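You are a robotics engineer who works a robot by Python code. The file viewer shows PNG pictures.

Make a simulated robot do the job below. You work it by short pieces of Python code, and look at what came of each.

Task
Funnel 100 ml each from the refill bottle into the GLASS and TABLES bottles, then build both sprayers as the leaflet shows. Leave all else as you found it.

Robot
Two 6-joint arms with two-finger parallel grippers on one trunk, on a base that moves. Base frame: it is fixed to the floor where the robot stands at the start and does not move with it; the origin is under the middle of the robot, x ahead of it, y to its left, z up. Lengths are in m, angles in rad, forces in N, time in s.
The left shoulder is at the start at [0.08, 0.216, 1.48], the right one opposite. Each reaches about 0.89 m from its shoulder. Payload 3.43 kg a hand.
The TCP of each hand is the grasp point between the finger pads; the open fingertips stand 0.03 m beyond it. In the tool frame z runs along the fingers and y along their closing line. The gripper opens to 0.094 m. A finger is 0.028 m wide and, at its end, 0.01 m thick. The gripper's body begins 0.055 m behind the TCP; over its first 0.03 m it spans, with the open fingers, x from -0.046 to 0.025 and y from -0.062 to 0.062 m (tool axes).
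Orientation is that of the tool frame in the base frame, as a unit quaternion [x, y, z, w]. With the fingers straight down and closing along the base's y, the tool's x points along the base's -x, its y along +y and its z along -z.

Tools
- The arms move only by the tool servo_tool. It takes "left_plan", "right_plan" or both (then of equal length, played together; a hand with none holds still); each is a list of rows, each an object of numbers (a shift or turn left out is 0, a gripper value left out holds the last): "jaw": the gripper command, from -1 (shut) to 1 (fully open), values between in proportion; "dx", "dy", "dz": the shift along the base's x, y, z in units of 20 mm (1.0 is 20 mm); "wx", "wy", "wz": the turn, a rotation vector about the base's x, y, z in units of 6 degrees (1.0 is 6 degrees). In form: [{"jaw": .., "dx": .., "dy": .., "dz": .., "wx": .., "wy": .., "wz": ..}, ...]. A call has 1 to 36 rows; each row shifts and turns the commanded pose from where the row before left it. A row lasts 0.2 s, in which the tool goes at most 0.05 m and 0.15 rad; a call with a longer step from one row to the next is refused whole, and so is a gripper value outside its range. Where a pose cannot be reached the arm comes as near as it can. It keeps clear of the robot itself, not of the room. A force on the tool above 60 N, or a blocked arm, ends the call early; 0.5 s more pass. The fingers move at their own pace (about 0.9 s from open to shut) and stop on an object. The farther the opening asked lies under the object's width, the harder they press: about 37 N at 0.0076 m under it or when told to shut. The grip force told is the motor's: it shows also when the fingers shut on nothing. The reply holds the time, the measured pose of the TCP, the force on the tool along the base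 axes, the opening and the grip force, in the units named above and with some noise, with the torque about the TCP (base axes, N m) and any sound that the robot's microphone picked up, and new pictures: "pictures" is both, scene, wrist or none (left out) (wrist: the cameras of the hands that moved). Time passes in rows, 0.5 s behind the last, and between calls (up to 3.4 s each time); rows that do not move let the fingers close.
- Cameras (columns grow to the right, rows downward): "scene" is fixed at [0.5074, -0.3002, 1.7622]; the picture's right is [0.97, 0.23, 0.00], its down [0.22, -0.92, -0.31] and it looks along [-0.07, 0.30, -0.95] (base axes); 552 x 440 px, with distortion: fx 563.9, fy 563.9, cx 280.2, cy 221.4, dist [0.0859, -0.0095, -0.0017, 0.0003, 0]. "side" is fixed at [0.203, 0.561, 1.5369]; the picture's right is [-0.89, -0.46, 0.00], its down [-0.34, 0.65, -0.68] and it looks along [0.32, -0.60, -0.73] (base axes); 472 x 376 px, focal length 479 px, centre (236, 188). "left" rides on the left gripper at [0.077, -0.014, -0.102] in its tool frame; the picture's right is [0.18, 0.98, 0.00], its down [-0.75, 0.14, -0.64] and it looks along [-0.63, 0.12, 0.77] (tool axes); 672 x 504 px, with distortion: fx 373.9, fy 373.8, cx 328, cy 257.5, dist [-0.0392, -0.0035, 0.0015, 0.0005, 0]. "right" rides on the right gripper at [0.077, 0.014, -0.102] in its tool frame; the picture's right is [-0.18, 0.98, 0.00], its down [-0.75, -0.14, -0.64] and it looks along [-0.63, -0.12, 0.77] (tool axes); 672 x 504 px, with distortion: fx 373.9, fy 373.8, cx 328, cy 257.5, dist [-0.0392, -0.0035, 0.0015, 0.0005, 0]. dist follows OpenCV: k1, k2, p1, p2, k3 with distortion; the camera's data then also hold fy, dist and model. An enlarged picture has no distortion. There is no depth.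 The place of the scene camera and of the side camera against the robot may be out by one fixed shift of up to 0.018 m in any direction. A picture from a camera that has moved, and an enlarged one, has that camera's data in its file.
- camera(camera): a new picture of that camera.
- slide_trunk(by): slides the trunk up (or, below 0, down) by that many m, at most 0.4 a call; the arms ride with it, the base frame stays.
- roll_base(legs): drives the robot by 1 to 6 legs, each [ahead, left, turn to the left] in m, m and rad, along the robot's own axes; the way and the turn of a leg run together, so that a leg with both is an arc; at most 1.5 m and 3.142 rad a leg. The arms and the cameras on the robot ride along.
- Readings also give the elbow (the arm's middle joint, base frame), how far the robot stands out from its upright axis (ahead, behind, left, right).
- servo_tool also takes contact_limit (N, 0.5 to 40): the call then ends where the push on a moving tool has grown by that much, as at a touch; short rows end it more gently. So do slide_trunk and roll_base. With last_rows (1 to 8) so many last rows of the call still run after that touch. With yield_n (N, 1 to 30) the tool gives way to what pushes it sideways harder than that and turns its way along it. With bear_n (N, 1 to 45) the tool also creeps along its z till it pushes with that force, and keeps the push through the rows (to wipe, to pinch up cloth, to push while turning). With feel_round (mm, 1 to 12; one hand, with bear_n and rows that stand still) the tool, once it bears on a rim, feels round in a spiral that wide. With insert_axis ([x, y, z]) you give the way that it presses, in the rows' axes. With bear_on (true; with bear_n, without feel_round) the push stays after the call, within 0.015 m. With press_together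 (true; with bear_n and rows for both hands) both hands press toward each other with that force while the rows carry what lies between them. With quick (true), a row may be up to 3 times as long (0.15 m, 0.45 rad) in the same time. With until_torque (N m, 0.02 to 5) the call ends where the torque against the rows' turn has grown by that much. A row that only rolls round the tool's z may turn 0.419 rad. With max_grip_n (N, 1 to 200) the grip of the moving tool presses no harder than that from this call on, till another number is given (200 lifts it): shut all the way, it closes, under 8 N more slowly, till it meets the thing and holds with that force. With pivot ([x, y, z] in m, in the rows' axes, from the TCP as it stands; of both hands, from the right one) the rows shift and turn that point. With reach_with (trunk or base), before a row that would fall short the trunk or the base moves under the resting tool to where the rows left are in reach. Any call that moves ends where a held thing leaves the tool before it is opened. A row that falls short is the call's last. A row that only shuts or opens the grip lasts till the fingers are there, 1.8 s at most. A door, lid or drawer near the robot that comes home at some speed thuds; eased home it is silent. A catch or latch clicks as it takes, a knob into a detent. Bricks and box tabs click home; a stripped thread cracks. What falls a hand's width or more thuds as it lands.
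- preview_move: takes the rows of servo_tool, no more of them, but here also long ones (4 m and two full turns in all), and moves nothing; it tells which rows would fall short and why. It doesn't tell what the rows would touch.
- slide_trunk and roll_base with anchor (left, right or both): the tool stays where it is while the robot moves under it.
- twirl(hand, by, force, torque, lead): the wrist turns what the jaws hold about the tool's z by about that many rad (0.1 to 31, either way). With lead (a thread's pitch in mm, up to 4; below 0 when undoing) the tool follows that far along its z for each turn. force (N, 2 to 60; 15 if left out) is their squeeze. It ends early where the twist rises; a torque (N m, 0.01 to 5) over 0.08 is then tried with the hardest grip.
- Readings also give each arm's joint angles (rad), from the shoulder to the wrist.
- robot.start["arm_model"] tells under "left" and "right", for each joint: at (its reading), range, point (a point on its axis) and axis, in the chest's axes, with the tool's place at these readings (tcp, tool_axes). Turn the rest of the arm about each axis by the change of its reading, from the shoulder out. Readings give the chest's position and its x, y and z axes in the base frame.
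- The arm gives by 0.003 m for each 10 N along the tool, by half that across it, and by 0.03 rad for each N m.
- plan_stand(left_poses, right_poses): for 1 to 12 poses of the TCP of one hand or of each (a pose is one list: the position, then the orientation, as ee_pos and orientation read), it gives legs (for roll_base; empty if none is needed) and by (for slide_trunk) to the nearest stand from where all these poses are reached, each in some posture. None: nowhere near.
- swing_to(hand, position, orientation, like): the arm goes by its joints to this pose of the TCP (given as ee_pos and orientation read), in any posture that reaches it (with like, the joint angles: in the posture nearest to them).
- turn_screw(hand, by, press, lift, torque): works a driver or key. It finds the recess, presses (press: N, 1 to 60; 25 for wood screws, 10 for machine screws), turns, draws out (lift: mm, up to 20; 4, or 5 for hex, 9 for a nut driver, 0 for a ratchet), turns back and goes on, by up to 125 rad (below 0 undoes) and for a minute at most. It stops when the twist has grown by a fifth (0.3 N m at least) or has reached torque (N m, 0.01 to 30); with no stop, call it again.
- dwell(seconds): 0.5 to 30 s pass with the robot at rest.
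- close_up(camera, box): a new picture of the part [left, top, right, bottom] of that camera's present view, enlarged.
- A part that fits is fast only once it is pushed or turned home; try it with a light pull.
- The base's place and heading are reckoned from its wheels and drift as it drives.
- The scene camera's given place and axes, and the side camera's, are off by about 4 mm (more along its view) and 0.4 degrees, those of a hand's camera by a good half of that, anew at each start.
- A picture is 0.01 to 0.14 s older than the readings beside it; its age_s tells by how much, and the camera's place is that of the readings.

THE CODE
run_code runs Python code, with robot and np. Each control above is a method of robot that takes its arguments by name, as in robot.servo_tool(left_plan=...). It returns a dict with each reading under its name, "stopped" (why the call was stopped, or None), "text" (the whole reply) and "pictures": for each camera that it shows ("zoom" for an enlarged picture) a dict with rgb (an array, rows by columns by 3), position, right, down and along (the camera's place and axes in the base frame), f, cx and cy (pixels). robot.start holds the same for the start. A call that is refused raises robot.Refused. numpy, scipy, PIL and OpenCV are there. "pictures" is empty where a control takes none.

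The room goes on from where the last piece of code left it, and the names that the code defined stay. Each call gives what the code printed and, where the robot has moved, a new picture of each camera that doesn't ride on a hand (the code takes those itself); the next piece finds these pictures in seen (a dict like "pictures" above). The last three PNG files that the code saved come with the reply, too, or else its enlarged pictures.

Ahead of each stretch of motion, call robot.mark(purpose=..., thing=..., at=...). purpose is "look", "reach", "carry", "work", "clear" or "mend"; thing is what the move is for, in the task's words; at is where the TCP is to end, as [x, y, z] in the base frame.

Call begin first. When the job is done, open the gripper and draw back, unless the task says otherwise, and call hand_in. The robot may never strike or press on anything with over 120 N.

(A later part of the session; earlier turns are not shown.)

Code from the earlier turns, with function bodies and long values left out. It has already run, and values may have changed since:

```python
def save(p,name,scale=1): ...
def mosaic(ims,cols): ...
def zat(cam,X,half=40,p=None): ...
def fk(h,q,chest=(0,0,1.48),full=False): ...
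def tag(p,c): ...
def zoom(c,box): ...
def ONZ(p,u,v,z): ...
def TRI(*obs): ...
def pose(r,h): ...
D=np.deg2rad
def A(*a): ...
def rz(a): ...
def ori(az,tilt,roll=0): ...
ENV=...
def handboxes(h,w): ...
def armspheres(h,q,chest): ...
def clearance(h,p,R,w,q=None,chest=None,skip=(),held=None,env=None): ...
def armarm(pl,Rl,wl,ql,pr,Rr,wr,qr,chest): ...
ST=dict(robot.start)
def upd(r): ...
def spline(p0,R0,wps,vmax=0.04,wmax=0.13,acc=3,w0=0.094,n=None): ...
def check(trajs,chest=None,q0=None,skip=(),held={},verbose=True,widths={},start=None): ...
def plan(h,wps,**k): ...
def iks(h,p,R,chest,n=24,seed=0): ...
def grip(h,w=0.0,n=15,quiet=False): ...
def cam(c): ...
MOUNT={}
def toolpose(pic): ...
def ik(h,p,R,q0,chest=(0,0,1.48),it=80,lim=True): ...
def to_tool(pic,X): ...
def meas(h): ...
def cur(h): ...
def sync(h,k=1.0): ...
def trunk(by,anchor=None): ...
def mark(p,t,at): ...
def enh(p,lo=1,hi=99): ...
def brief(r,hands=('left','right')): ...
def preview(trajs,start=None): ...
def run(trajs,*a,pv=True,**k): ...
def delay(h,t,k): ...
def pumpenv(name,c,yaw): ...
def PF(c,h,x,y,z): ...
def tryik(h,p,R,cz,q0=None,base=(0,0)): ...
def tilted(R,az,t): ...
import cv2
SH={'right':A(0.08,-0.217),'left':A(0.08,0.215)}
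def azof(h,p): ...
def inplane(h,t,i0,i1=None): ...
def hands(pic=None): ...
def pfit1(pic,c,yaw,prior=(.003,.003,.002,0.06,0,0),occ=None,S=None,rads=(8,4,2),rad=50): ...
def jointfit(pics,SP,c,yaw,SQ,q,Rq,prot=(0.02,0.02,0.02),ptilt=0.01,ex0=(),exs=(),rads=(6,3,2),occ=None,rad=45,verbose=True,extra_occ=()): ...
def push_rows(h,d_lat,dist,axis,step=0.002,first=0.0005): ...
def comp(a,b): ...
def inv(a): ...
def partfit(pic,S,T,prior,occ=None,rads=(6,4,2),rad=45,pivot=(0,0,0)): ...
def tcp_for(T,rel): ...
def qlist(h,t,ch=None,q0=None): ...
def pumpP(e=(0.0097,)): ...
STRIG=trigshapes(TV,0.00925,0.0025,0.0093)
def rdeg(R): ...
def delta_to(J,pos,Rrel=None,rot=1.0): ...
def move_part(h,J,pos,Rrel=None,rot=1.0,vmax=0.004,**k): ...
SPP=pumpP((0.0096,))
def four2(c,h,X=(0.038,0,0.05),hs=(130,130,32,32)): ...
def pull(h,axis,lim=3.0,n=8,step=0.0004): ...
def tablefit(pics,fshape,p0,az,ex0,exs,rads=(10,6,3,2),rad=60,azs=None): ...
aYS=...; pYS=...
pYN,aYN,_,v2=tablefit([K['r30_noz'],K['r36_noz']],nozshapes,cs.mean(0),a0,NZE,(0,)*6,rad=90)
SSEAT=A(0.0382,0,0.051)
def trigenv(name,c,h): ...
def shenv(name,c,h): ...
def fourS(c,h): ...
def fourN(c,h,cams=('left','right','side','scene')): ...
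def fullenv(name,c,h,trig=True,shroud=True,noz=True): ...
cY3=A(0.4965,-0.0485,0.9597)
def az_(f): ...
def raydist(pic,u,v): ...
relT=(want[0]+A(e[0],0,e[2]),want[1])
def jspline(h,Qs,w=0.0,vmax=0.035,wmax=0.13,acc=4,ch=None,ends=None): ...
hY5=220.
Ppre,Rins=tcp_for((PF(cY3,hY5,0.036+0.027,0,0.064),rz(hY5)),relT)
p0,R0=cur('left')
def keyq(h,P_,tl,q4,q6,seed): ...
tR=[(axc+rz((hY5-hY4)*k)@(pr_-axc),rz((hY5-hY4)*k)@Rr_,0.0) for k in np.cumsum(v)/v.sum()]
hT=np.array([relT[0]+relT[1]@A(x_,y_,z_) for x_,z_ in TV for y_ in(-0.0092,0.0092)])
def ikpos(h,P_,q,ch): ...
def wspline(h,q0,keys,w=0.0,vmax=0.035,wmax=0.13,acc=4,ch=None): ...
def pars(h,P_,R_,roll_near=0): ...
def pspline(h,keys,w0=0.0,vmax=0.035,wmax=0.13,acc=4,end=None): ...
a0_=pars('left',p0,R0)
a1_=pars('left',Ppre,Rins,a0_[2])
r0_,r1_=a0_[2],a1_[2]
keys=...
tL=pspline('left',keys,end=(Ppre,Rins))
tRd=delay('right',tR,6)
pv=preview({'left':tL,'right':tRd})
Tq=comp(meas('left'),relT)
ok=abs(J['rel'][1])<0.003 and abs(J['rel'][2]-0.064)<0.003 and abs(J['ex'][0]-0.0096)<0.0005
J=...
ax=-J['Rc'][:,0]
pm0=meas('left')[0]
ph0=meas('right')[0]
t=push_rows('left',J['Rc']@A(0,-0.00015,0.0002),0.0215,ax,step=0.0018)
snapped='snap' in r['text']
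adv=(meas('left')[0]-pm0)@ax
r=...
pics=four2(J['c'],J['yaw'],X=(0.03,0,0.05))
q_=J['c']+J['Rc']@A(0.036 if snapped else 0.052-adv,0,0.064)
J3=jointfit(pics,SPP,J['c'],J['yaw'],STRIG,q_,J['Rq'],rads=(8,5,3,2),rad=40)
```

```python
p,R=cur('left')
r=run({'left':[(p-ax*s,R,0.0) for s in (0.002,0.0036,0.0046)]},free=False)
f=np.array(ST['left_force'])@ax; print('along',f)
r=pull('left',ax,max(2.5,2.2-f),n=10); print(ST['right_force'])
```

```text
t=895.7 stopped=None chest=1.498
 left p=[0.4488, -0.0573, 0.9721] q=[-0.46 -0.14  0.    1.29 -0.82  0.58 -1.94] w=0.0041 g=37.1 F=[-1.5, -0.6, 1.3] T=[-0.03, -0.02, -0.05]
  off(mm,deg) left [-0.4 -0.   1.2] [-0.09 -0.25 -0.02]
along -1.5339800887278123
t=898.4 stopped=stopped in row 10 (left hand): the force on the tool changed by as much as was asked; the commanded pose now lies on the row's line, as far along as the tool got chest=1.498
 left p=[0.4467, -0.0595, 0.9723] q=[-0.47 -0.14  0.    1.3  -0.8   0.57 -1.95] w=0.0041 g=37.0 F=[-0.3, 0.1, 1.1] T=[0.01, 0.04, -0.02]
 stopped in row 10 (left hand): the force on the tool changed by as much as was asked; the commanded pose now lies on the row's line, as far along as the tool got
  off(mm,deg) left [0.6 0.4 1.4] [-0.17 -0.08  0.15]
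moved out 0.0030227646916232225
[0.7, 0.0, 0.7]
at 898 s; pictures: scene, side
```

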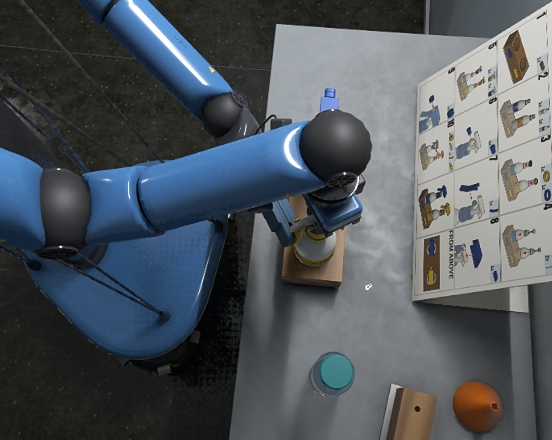

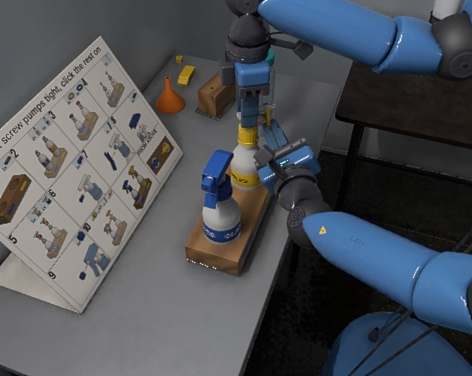

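```python
pics=four2(J['c'],J['yaw'],X=(0.03,0,0.05))
J4=jointfit(pics,SPP,J3['c']-0.002*ax,J3['yaw'],STRIG,J3['q']-0.002*ax,J3['Rq'],rads=(8,5,3,2),rad=40); print('rot',rdeg(J4['Rrel']))
pc_=cam('scene'); ps_=cam('side'); pl_=cam('left')
save(mosaic([cv2.resize(enh(pc_)['rgb'],None,fx=1.7,fy=1.7),cv2.resize(enh(ps_)['rgb'],None,fx=2,fy=2),enh(pl_)['rgb'],J4['views'][0]],2),'a.png')
for k in('table','dark','wallR','holder','funnel','funnel2','refill','rcap','leafback','wall'): print(k,ENV[k])
```

```text
first rel [-0.1 -0.  -0.1] [np.float64(0.15), np.float64(0.25), np.float64(0.26), np.float64(0.23)] pic shifts [[-0.0, 0.2, -0.8], [0.5, -2.2, -0.2], [-0.1, 0.0, -0.1], [-0.2, -1.2, -0.4]]
mfit median px 0.51 n 1381
pump [ 0.4957 -0.0499  0.9597] 220.16 up [-0.001  -0.0029  1.    ] | part in pump frame mm [36.18 -0.07 63.82] extras []
rot [ 0.16 -0.03  0.44]
table ('box', array([ 0.6388, -0.0079,  0.785 ]), array([0.255, 0.45 , 0.015]), array([[ 0.9897, -0.1435,  0.    ],
       [ 0.1435,  0.9897,  0.    ],
       [ 0.    ,  0.    ,  1.    ]]))
dark ('box', array([ 0.1 , -0.8 ,  0.74]), array([0.34, 0.3 , 0.02]), array([[1., 0., 0.],
       [0., 1., 0.],
       [0., 0., 1.]]))
wallR ('box', array([ 0.9 , -0.62,  1.3 ]), array([0.35, 0.03, 0.6 ]), array([[ 0.9897, -0.1435,  0.    ],
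       [ 0.1435,  0.9897,  0.    ],
       [ 0.    ,  0.    ,  1.    ]]))
holder ('box', array([ 0.701, -0.286,  0.831]), array([0.03 , 0.055, 0.031]), array([[ 0.9994,  0.0349,  0.    ],
       [-0.0349,  0.9994,  0.    ],
       [ 0.    ,  0.    ,  1.    ]]))
funnel ('cyl', array([ 0.805, -0.232,  0.82 ]), 0.037, 0.019999999999999962)
funnel2 ('cyl', array([ 0.805, -0.232,  0.864]), 0.012, 0.02400000000000002)
refill ('cyl', array([ 0.5574, -0.2486,  0.8875]), 0.029, 0.08749999999999997)
rcap ('cyl', array([ 0.5574, -0.2486,  0.9868]), 0.022, 0.016750000000000043)
leafback ('box', array([0.8075, 0.1404, 0.804 ]), array([0.1 , 0.21, 0.03]), array([[ 0.9897, -0.1435,  0.    ],
       [ 0.1435,  0.9897,  0.    ],
       [ 0.    ,  0.    ,  1.    ]]))
wall ('box', array([0.9342, 0.0804, 1.3   ]), array([0.03, 1.  , 0.6 ]), array([[ 0.9897, -0.1435,  0.    ],
       [ 0.1435,  0.9897,  0.    ],
       [ 0.    ,  0.    ,  1.    ]]))
at 907 s; pictures: a.png
```

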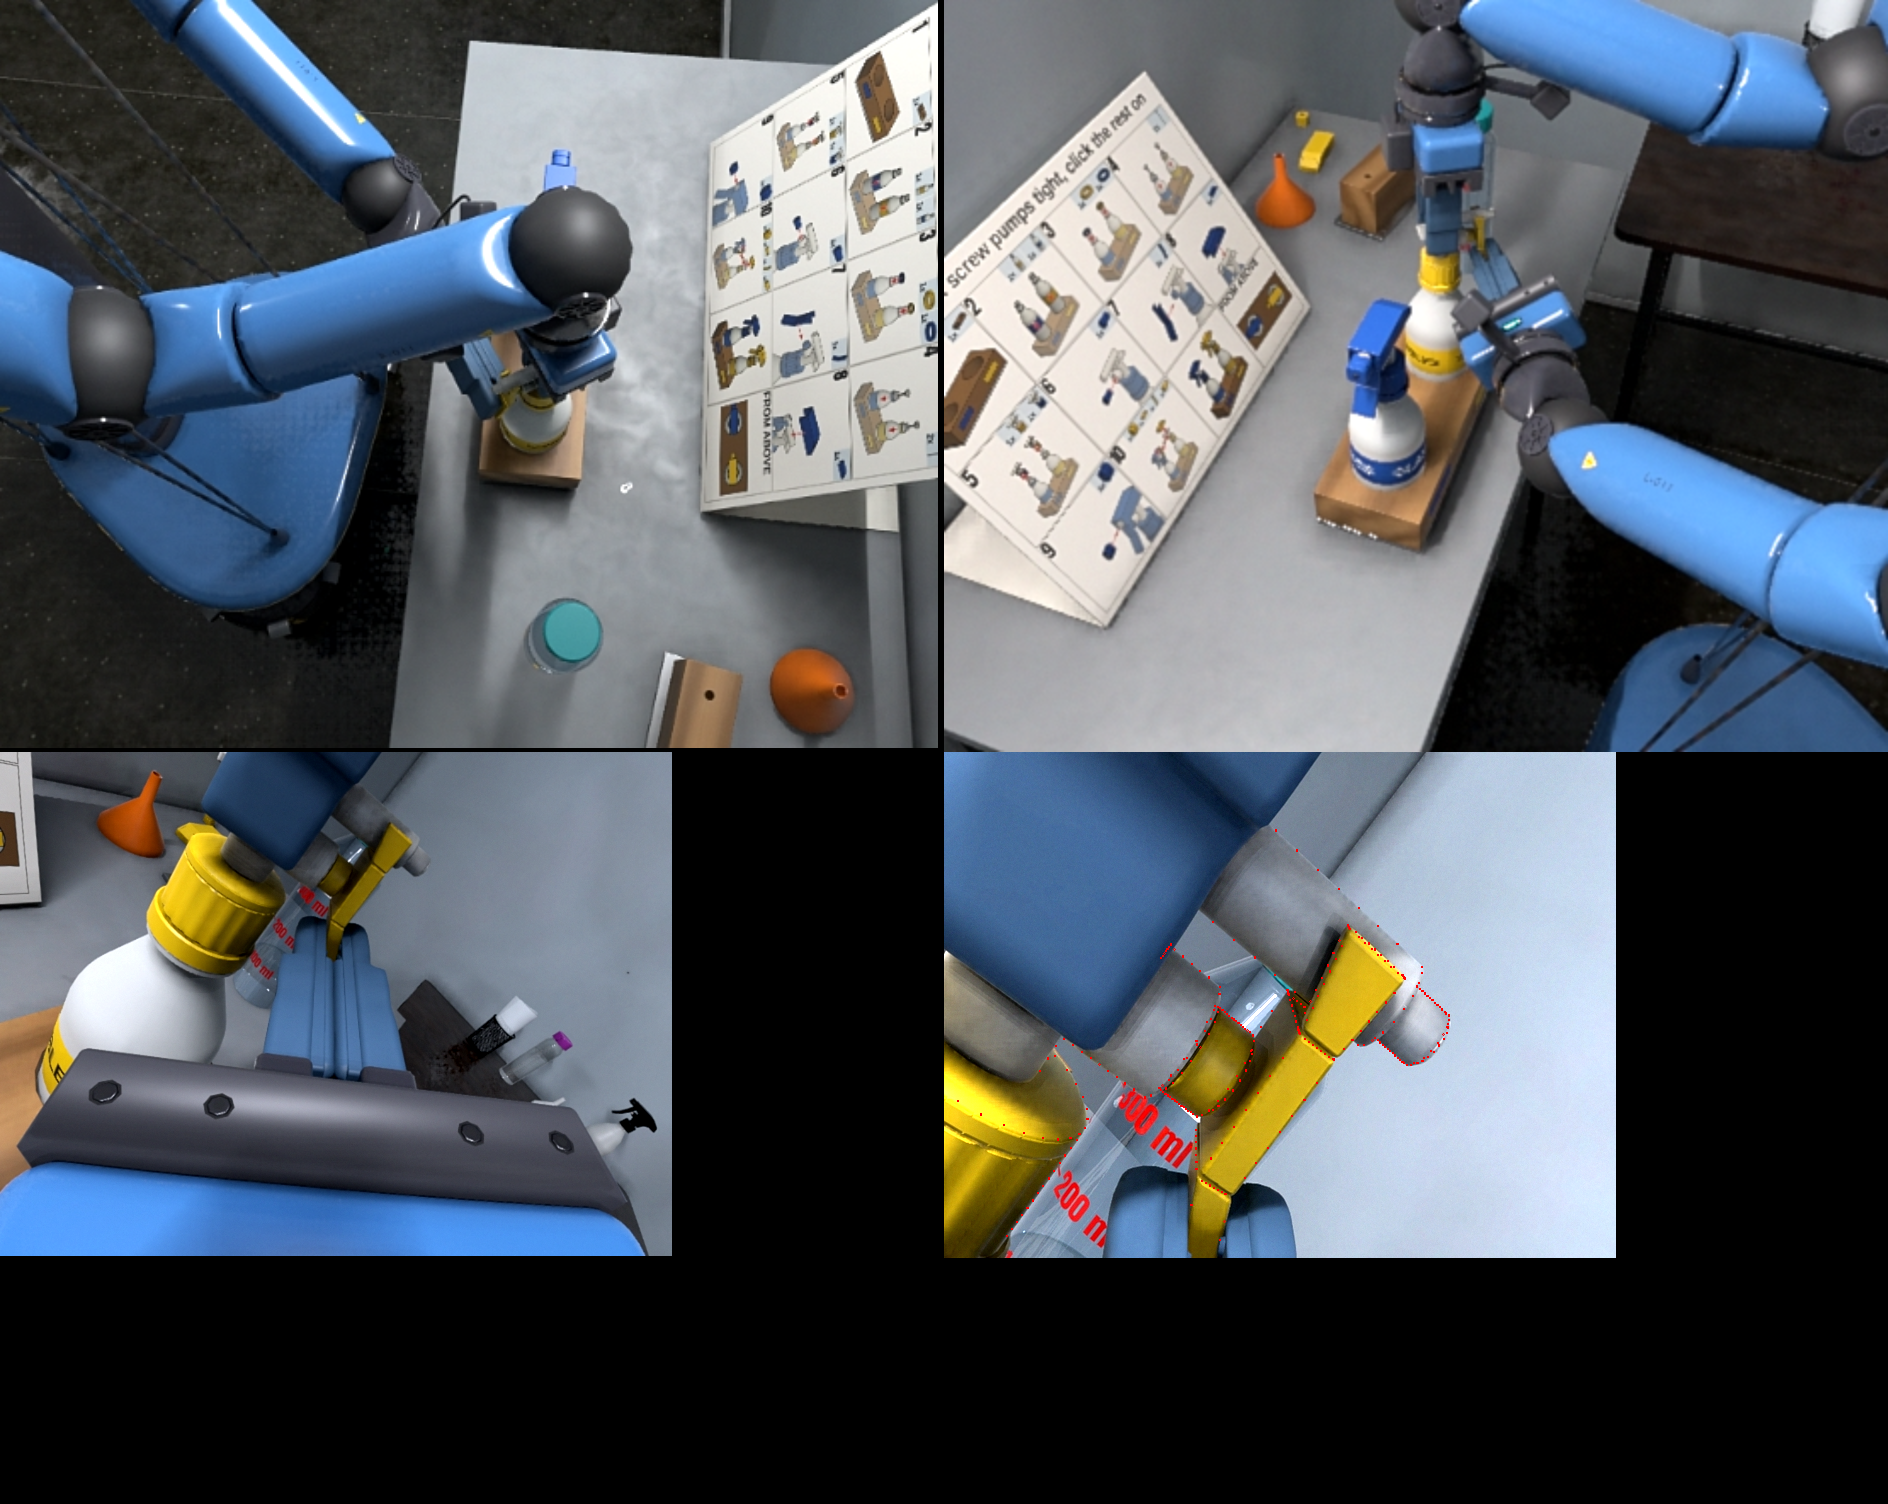

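```python
for z_ in (0.05,0.15,0.25):
    print(z_,[np.round(ONZ(pc_,u/1.7,v/1.7,z_)[:2],3).tolist() for u,v in((385,400),(375,450),(340,530),(338,575),(318,612),(280,635),(215,618),(150,575),(60,470))])
print('dark table corner',np.round([ONZ(ps_,(1615-944)/2,238/2,z_) for z_ in(0.72,0.76,0.8)],3),'leg',np.round([ONZ(ps_,(1612-944)/2,420/2,z_) for z_ in(0,0.2,0.4)],3))
print('dark edge',np.round([ONZ(ps_,(1885-944)/2,290/2,z_) for z_ in(0.72,0.76,0.8)],3))
print('table leg',np.round([ONZ(ps_,(1532-944)/2,535/2,z_) for z_ in(0,0.2)],3),'table corner',np.round(ONZ(ps_,(1622-944)/2,165/2,0.8),3))
print(robot.start.get('stands out'), ST['stands out'])
print([k for k in robot.start.keys()])
```

```text
0.05 [[0.213, 0.151], [0.22, 0.055], [0.198, -0.101], [0.217, -0.177], [0.201, -0.245], [0.149, -0.296], [0.032, -0.294], [-0.101, -0.251], [-0.319, -0.11]]
0.15 [[0.23, 0.125], [0.236, 0.034], [0.216, -0.113], [0.234, -0.185], [0.219, -0.249], [0.169, -0.297], [0.059, -0.295], [-0.065, -0.254], [-0.271, -0.122]]
0.25 [[0.246, 0.098], [0.253, 0.012], [0.234, -0.125], [0.25, -0.192], [0.236, -0.253], [0.19, -0.298], [0.087, -0.296], [-0.03, -0.257], [-0.223, -0.134]]
dark table corner [[ 0.441 -0.47   0.72 ]
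 [ 0.43  -0.42   0.76 ]
 [ 0.418 -0.37   0.8  ]] leg [[ 0.453 -0.793  0.   ]
 [ 0.42  -0.618  0.2  ]
 [ 0.387 -0.443  0.4  ]]
dark edge [[ 0.102 -0.528  0.72 ]
 [ 0.107 -0.476  0.76 ]
 [ 0.112 -0.423  0.8  ]]
table leg [[ 0.489 -0.45  -0.   ]
 [ 0.452 -0.32   0.2  ]] table corner [ 0.462 -0.519  0.8  ]
[0.582, 0.332, 0.312, 0.434] [0.548, 0.332, 0.309, 0.307]
['stopped', 'text', 'time', 'left_ee_pos', 'left_orientation', 'left_force', 'left_wrist_torque', 'left_width', 'left_gripper_force', 'left_joint angles', 'left_elbow', 'right_ee_pos', 'right_orientation', 'right_force', 'right_wrist_torque', 'right_width', 'right_gripper_force', 'right_joint angles', 'right_elbow', 'trunk travel left (down, up)', 'robot x, y, heading', 'stands out', 'chest position', 'chest axes', 'pictures', 'arm_model']
at 907 s; pictures: none, as the robot has not moved
```

```python
X=TRI((ps_,(1650-944)/2,121/2),(pl_,428,980-752)); print(X)
save(mosaic([enh(zoom('side',[300,40,472,240]))['rgb'],enh(zoom('side',[250,170,400,300]),0.5,85)['rgb']],2),'a.png',1.8)
```

```text
(array([ 0.4668, -0.584 ,  0.8393]), [0.017007988250185523, 0.017007988250185697])
at 910 s; pictures: a.png
```

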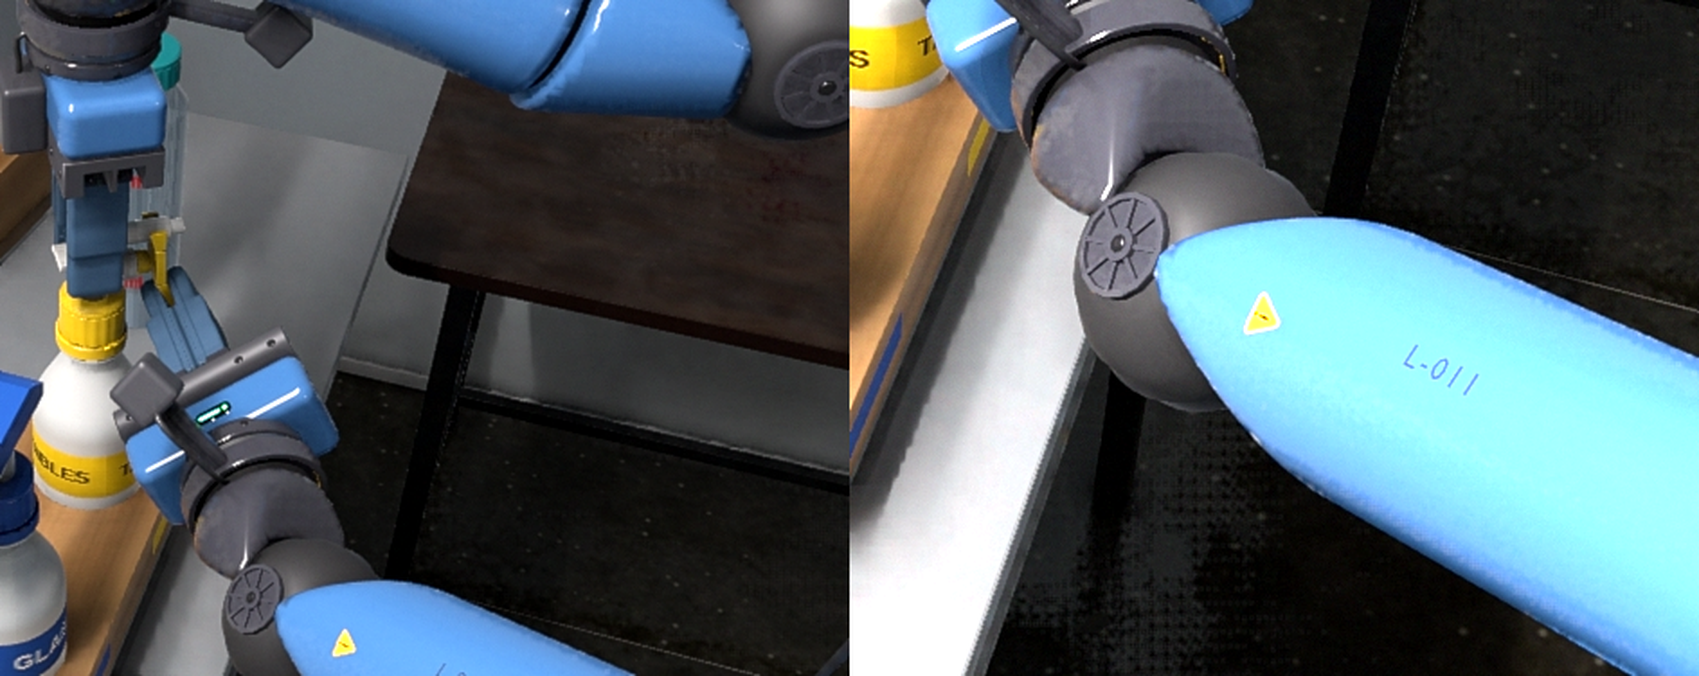

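```python
cY4=A(0.4962,-0.0492,0.9595)
def tiltgrasp(t): return (A(-0.036,0,0.003+0.014*np.sin(D(t)))-0.030*ori(180,t)[:,2],ori(180,t))
def local(b,th,p,R): return rz(-th)@(np.array(p)-A(b[0],b[1],0)),rz(-th)@R
def best_ik(h,b,th,p,R,cz):
    p2,R2=local(b,th,p,R); s=iks(h,p2,R2,A(0,0,cz),n=10); return [np.round(q_,2).tolist() for q_ in s][:2]
for b,th in (((0.16,-0.155),0),((0.15,-0.14),8),((0.13,-0.14),15),((0.12,-0.15),20)):
    sh=A(*b,0)+rz(th)@A(0.08,-0.216,0); dN=np.linalg.norm((pYN-sh)[:2]); dS=np.linalg.norm((pYS+rz(aYS)@A(-0.036,0,0)-sh)[:2]); aT=np.rad2deg(np.arctan2(*(cY4-sh)[1::-1]))
    print(b,th,'dN %.3f chestN %.3f dS %.3f chestS %.3f dT %.3f azT %.1f'%(dN,1.04+np.sqrt(0.68**2-dN**2),dS,1.04+np.sqrt(0.68**2-dS**2),np.linalg.norm((cY4-sh)[:2]),aT))
    for t_ in(0,12): print('   above',t_,best_ik('right',b,th,*comp((PF(cY4,220,*SSEAT)+A(0,0,0.022),rz(220)),tiltgrasp(t_)),1.505))
    for hh in(220,180+aT,245): 
        p_=PF(cY4,hh,0.09,0,0.0595); w_=p_-0.205*ori(hh-180,90)[:,2]
        print('   ins',round(hh),best_ik('right',b,th,p_,ori(hh-180,90),1.505),'wrist rel',np.round(local(b,th,w_,np.eye(3))[0][:2],3),' Lcap',best_ik('left',b,th,PF(cY4,hh,0,0,0.034),ori(hh-180,0),1.505))
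```

```text
(0.16, -0.155) 0 dN 0.651 chestN 1.236 dS 0.589 chestS 1.379 dT 0.411 azT 51.5
   above 0 []
   above 12 [[-0.93, 0.08, 0.0, 2.0, -0.05, -1.87, 0.21]]
   ins 220 [[-1.34, -0.51, 0.0, 1.7, 1.11, 0.74, -0.98], [-1.34, -0.51, 0.0, 1.7, -2.03, -0.74, 2.16]] wrist rel [ 0.11  -0.084]  Lcap [[-0.4, -0.2, 0.0, 2.06, 0.0, -1.86, 1.1]]
   ins 231 [[-0.9, -0.56, 0.0, 1.72, -0.01, 0.41, 0.01]] wrist rel [ 0.152 -0.125]  Lcap [[-0.4, -0.2, 0.0, 2.06, 0.0, -1.86, 1.3]]
   ins 245 [[-0.39, -0.5, 0.0, 1.7, 1.95, -0.82, -2.09], [-0.39, -0.5, 0.0, 1.7, -1.2, 0.82, 1.05]] wrist rel [ 0.212 -0.162]  Lcap [[-0.4, -0.2, 0.0, 2.06, 0.0, -1.86, 1.54]]
(0.15, -0.14) 8 dN 0.634 chestN 1.286 dS 0.570 chestS 1.411 dT 0.377 azT 51.1
   above 0 []
   above 12 [[-0.78, -0.01, 0.0, 2.1, -0.05, -1.89, 0.2]]
   ins 220 [[-1.32, -0.59, 0.0, 1.74, 1.17, 0.85, -0.99], [-1.32, -0.59, 0.0, 1.74, -1.97, -0.85, 2.15]] wrist rel [ 0.105 -0.115]  Lcap [[-0.56, -0.07, 0.0, 1.94, 0.0, -1.87, 1.12]]
   ins 231 [[-0.75, -0.64, 0.0, 1.75, -0.01, 0.46, 0.01]] wrist rel [ 0.14 -0.16]  Lcap [[-0.56, -0.07, 0.0, 1.94, 0.0, -1.87, 1.32]]
   ins 245 [[-0.09, -0.56, 0.0, 1.73, 1.87, -0.97, -2.07], [-0.09, -0.56, 0.0, 1.72, -1.27, 0.97, 1.07]] wrist rel [ 0.195 -0.206]  Lcap [[-0.56, -0.07, 0.0, 1.94, 0.0, -1.87, 1.56]]
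(0.13, -0.14) 15 dN 0.632 chestN 1.291 dS 0.566 chestS 1.417 dT 0.363 azT 50.1
   above 0 []
   above 12 [[-0.64, -0.05, 0.0, 2.14, -0.04, -1.89, 0.19]]
   ins 220 [[-1.23, -0.62, 0.0, 1.75, 1.17, 0.88, -0.98], [-1.23, -0.62, 0.0, 1.75, -1.97, -0.88, 2.16]] wrist rel [ 0.11  -0.132]  Lcap [[-0.64, 0.05, 0.0, 1.8, 0.0, -1.85, 1.08]]
   ins 230 [[-0.61, -0.67, 0.0, 1.76, -0.01, 0.48, 0.01]] wrist rel [ 0.136 -0.177]  Lcap [[-0.64, 0.05, 0.0, 1.8, 0.0, -1.85, 1.26]]
   ins 245 [[0.16, -0.58, 0.0, 1.73, 1.81, -1.08, -2.05], [0.16, -0.58, 0.0, 1.73, -1.33, 1.08, 1.1]] wrist rel [ 0.188 -0.233]  Lcap [[-0.64, 0.05, 0.0, 1.8, 0.0, -1.85, 1.52]]
(0.12, -0.15) 20 dN 0.626 chestN 1.305 dS 0.560 chestS 1.425 dT 0.358 azT 50.6
   above 0 []
   above 12 [[-0.56, -0.06, 0.0, 2.16, -0.05, -1.89, 0.19]]
   ins 220 [[-1.2, -0.63, 0.0, 1.75, 1.21, 0.94, -1.0], [-1.2, -0.63, 0.0, 1.75, -1.93, -0.94, 2.14]] wrist rel [ 0.111 -0.135]  Lcap [[-0.68, 0.12, 0.0, 1.72, 0.0, -1.84, 1.03]]
   ins 231 [[-0.53, -0.68, 0.0, 1.77, -0.01, 0.49, 0.01]] wrist rel [ 0.134 -0.184]  Lcap [[-0.68, 0.12, 0.0, 1.72, 0.0, -1.84, 1.21]]
   ins 245 [[0.26, -0.59, 0.0, 1.74, 1.8, -1.1, -2.05], [0.26, -0.59, 0.0, 1.74, -1.34, 1.1, 1.09]] wrist rel [ 0.179 -0.243]  Lcap [[-0.68, 0.12, 0.0, 1.72, 0.0, -1.84, 1.47]]
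at 910 s; pictures: none, as the robot has not moved
```

```python
import inspect
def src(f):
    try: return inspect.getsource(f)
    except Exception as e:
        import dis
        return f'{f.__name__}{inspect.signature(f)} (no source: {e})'
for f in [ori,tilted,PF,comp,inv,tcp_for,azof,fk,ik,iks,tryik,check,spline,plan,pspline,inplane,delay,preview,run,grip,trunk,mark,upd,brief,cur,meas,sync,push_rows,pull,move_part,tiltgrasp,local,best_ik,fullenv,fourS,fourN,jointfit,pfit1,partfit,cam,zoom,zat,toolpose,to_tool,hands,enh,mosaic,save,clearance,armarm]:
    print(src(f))
```

```text
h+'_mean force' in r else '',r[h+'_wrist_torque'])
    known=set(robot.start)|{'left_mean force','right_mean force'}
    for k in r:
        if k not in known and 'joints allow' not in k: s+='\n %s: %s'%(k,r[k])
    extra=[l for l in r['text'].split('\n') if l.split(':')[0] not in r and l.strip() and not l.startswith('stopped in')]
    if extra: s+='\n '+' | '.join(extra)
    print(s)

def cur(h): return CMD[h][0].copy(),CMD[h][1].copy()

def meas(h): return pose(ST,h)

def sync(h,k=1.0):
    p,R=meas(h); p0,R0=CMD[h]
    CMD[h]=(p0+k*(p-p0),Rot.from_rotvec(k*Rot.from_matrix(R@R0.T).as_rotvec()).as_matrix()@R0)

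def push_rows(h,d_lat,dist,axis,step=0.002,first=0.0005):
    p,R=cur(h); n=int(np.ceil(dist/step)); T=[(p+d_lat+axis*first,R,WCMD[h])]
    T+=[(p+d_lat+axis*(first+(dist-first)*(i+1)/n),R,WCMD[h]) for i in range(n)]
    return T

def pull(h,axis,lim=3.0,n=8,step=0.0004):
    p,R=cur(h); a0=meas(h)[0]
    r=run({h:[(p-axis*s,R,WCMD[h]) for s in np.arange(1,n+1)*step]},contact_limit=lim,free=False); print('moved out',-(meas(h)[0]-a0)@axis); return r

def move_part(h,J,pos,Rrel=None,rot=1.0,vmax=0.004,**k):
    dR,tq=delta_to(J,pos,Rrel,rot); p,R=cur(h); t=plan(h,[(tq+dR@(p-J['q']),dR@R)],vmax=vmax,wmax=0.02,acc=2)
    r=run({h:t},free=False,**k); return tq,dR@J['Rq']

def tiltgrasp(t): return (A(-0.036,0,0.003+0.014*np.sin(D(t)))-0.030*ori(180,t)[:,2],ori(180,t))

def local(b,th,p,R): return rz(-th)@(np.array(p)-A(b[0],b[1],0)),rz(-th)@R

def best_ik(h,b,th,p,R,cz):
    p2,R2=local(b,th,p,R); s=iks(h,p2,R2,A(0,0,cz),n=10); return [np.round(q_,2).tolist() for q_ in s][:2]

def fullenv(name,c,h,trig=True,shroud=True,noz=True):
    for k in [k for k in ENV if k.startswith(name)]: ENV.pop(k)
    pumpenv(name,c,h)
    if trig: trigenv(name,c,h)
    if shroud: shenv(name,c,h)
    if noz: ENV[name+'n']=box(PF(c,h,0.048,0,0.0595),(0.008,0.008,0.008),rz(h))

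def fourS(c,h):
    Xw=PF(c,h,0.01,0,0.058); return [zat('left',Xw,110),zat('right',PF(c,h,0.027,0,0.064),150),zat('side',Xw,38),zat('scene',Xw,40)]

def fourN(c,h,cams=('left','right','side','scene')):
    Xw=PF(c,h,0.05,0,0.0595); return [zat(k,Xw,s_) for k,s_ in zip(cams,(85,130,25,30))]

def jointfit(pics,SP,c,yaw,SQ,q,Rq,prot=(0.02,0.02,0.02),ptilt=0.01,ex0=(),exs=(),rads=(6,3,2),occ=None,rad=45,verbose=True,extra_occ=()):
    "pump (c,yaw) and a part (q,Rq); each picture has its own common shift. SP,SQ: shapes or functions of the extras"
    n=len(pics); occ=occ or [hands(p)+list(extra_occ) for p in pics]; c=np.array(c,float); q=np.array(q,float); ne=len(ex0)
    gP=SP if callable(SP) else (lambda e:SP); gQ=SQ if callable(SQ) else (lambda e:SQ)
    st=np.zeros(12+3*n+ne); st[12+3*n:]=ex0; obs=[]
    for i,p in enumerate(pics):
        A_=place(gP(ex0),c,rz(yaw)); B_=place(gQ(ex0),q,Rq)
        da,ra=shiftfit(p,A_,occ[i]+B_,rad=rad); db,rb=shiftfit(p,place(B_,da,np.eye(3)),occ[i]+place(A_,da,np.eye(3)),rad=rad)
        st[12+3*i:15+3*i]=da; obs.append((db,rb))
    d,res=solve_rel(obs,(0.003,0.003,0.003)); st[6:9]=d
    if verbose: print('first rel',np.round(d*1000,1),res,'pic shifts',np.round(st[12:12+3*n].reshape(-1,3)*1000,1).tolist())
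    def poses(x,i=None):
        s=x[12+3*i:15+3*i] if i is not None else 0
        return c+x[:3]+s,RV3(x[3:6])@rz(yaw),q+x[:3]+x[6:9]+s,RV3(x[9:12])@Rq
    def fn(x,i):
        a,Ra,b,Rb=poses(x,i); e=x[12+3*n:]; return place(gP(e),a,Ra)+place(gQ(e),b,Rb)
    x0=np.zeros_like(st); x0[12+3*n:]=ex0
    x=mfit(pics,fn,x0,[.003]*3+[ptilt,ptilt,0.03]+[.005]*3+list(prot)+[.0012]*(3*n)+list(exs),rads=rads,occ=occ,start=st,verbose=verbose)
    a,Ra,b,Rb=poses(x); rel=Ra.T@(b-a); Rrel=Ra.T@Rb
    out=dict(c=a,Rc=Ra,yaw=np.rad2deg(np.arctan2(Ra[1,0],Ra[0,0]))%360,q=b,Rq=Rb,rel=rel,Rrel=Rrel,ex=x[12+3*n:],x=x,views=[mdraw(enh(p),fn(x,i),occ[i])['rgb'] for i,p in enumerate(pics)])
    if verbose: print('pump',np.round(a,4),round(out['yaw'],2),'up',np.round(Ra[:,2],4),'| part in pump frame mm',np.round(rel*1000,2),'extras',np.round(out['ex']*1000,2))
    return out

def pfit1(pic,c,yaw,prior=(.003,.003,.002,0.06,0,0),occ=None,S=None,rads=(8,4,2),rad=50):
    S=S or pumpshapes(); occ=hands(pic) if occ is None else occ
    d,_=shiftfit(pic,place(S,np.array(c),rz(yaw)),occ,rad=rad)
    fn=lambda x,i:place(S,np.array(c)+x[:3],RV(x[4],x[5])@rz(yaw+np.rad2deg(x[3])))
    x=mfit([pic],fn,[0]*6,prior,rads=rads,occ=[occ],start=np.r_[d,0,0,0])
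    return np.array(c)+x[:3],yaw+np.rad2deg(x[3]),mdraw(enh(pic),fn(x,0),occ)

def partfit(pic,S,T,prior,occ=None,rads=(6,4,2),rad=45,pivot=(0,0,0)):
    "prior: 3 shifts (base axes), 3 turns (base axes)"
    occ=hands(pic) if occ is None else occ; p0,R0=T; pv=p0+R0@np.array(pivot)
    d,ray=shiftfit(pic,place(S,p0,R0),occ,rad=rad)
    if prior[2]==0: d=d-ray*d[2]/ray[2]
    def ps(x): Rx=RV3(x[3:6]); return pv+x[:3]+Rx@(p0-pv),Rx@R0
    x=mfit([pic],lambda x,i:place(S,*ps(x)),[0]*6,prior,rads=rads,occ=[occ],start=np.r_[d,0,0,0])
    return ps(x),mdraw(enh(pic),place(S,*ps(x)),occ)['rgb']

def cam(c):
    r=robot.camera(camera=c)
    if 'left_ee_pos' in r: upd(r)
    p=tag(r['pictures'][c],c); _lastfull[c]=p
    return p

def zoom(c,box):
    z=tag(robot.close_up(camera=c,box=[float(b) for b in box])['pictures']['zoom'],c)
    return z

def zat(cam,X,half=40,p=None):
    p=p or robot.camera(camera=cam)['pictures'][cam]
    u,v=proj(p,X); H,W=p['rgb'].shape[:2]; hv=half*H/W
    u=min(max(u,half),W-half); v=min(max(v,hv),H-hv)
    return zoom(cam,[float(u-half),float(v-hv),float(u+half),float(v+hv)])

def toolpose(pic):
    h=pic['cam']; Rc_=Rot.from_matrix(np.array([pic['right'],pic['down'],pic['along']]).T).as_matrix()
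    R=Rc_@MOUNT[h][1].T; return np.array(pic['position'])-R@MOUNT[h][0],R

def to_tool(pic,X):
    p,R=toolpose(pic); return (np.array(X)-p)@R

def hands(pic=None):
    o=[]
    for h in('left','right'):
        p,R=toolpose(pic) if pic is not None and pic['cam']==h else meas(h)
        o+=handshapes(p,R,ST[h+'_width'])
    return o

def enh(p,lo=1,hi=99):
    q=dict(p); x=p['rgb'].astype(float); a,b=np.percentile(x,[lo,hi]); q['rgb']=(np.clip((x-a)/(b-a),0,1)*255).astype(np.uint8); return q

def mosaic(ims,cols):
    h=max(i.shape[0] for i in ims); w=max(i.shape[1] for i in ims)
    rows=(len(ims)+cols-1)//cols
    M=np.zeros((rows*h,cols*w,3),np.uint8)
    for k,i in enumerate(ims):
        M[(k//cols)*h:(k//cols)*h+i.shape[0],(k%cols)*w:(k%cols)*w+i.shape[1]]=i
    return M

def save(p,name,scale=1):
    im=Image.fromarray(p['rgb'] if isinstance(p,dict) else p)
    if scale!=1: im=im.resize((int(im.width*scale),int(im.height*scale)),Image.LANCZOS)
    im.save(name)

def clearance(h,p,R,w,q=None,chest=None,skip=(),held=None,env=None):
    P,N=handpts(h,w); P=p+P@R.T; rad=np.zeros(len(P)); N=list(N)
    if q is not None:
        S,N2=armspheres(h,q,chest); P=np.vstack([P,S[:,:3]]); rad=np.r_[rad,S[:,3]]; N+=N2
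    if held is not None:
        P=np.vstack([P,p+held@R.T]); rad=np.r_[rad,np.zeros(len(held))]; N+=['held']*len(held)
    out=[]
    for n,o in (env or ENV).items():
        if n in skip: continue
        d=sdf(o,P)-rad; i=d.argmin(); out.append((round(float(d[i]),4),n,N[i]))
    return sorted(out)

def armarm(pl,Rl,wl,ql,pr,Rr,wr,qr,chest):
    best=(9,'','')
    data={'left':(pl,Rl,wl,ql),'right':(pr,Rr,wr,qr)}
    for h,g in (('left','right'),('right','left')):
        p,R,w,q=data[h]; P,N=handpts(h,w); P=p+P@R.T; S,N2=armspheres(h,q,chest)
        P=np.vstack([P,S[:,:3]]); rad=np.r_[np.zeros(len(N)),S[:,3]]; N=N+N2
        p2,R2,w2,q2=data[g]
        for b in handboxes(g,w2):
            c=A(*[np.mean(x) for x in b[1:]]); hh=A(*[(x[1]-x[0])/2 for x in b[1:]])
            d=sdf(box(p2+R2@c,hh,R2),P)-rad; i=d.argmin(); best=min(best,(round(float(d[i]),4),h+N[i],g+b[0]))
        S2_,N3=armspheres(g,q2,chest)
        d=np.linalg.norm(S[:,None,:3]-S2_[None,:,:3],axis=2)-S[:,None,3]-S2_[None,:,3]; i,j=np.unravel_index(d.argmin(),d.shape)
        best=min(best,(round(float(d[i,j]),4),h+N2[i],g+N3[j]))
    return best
at 910 s; pictures: none, as the robot has not moved
```

```python
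print(list(ENV)); print(SH); print(MOUNT)
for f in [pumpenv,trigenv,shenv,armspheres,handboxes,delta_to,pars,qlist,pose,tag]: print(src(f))
print(ST['text'])
save(mosaic([cam('scene')['rgb'],cam('side')['rgb']],2),'a.png',1.6)
save(mosaic([cam('left')['rgb'],cam('right')['rgb']],2),'b.png',1.3)
```

```text
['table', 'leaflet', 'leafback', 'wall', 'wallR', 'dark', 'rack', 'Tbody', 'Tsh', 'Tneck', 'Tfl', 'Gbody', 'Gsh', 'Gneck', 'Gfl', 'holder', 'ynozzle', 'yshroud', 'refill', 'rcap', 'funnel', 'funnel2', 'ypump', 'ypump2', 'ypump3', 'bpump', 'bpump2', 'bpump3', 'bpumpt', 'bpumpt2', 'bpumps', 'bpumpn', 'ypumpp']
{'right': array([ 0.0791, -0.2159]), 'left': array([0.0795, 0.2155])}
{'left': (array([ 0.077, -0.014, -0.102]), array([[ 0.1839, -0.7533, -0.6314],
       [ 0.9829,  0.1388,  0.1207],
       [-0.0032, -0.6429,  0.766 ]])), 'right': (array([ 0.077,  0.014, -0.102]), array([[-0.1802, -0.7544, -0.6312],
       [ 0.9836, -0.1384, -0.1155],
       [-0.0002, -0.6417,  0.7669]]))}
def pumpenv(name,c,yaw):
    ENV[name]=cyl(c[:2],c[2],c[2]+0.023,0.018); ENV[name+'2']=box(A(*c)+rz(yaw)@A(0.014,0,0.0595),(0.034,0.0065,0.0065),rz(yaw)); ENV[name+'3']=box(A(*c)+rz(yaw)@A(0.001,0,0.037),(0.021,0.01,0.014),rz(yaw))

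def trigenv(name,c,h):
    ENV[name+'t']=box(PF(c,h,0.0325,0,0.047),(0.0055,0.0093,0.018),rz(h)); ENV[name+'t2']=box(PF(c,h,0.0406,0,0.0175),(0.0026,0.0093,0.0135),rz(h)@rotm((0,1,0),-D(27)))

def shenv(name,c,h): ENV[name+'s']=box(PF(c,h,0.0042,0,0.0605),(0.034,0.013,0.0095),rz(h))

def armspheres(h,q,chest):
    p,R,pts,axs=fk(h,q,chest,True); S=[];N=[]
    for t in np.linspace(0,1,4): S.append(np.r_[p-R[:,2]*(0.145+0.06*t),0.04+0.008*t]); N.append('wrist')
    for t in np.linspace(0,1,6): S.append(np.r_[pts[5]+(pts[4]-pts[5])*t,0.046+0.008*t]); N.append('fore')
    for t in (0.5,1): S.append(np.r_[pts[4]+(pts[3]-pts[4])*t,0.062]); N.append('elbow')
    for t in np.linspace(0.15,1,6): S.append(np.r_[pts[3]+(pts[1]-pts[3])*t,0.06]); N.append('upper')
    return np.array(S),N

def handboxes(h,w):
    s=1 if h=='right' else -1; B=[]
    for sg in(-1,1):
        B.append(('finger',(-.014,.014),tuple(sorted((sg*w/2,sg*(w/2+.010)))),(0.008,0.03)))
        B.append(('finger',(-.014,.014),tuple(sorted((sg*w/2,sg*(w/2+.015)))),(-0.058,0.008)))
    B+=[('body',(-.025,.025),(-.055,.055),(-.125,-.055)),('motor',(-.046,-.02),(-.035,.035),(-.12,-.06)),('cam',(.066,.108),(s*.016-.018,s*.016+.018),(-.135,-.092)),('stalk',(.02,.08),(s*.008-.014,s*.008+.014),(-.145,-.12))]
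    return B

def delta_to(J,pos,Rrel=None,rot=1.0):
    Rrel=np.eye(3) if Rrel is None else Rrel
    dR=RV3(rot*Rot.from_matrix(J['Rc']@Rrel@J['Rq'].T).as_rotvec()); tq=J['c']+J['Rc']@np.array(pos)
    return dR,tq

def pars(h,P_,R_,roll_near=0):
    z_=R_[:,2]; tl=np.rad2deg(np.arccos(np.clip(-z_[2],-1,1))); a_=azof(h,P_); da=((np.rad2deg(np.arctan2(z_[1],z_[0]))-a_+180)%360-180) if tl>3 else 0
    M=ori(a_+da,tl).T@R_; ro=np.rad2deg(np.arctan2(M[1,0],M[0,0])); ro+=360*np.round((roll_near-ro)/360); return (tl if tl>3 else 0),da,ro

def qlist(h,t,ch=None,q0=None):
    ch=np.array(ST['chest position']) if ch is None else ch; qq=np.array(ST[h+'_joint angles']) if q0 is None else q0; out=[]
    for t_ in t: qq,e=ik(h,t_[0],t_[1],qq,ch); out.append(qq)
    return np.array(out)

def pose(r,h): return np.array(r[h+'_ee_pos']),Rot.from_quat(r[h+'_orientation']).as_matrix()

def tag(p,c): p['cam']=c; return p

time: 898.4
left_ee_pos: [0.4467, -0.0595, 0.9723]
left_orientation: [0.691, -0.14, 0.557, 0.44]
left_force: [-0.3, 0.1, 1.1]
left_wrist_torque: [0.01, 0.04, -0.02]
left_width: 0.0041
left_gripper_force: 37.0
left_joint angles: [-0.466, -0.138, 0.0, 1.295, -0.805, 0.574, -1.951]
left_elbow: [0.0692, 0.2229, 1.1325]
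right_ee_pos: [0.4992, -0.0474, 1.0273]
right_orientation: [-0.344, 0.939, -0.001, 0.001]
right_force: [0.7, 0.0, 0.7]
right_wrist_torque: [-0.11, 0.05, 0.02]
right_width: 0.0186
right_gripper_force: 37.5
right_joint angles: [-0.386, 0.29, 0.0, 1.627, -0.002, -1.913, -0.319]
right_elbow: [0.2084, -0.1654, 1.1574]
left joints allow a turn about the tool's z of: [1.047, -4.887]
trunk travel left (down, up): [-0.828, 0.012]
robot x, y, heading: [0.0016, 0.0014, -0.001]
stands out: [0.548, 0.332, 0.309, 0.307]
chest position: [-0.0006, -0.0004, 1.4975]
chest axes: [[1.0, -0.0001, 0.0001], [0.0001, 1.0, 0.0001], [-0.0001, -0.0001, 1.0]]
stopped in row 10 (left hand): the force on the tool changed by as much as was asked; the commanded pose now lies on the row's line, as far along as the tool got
at 915 s; pictures: a.png, b.png
```

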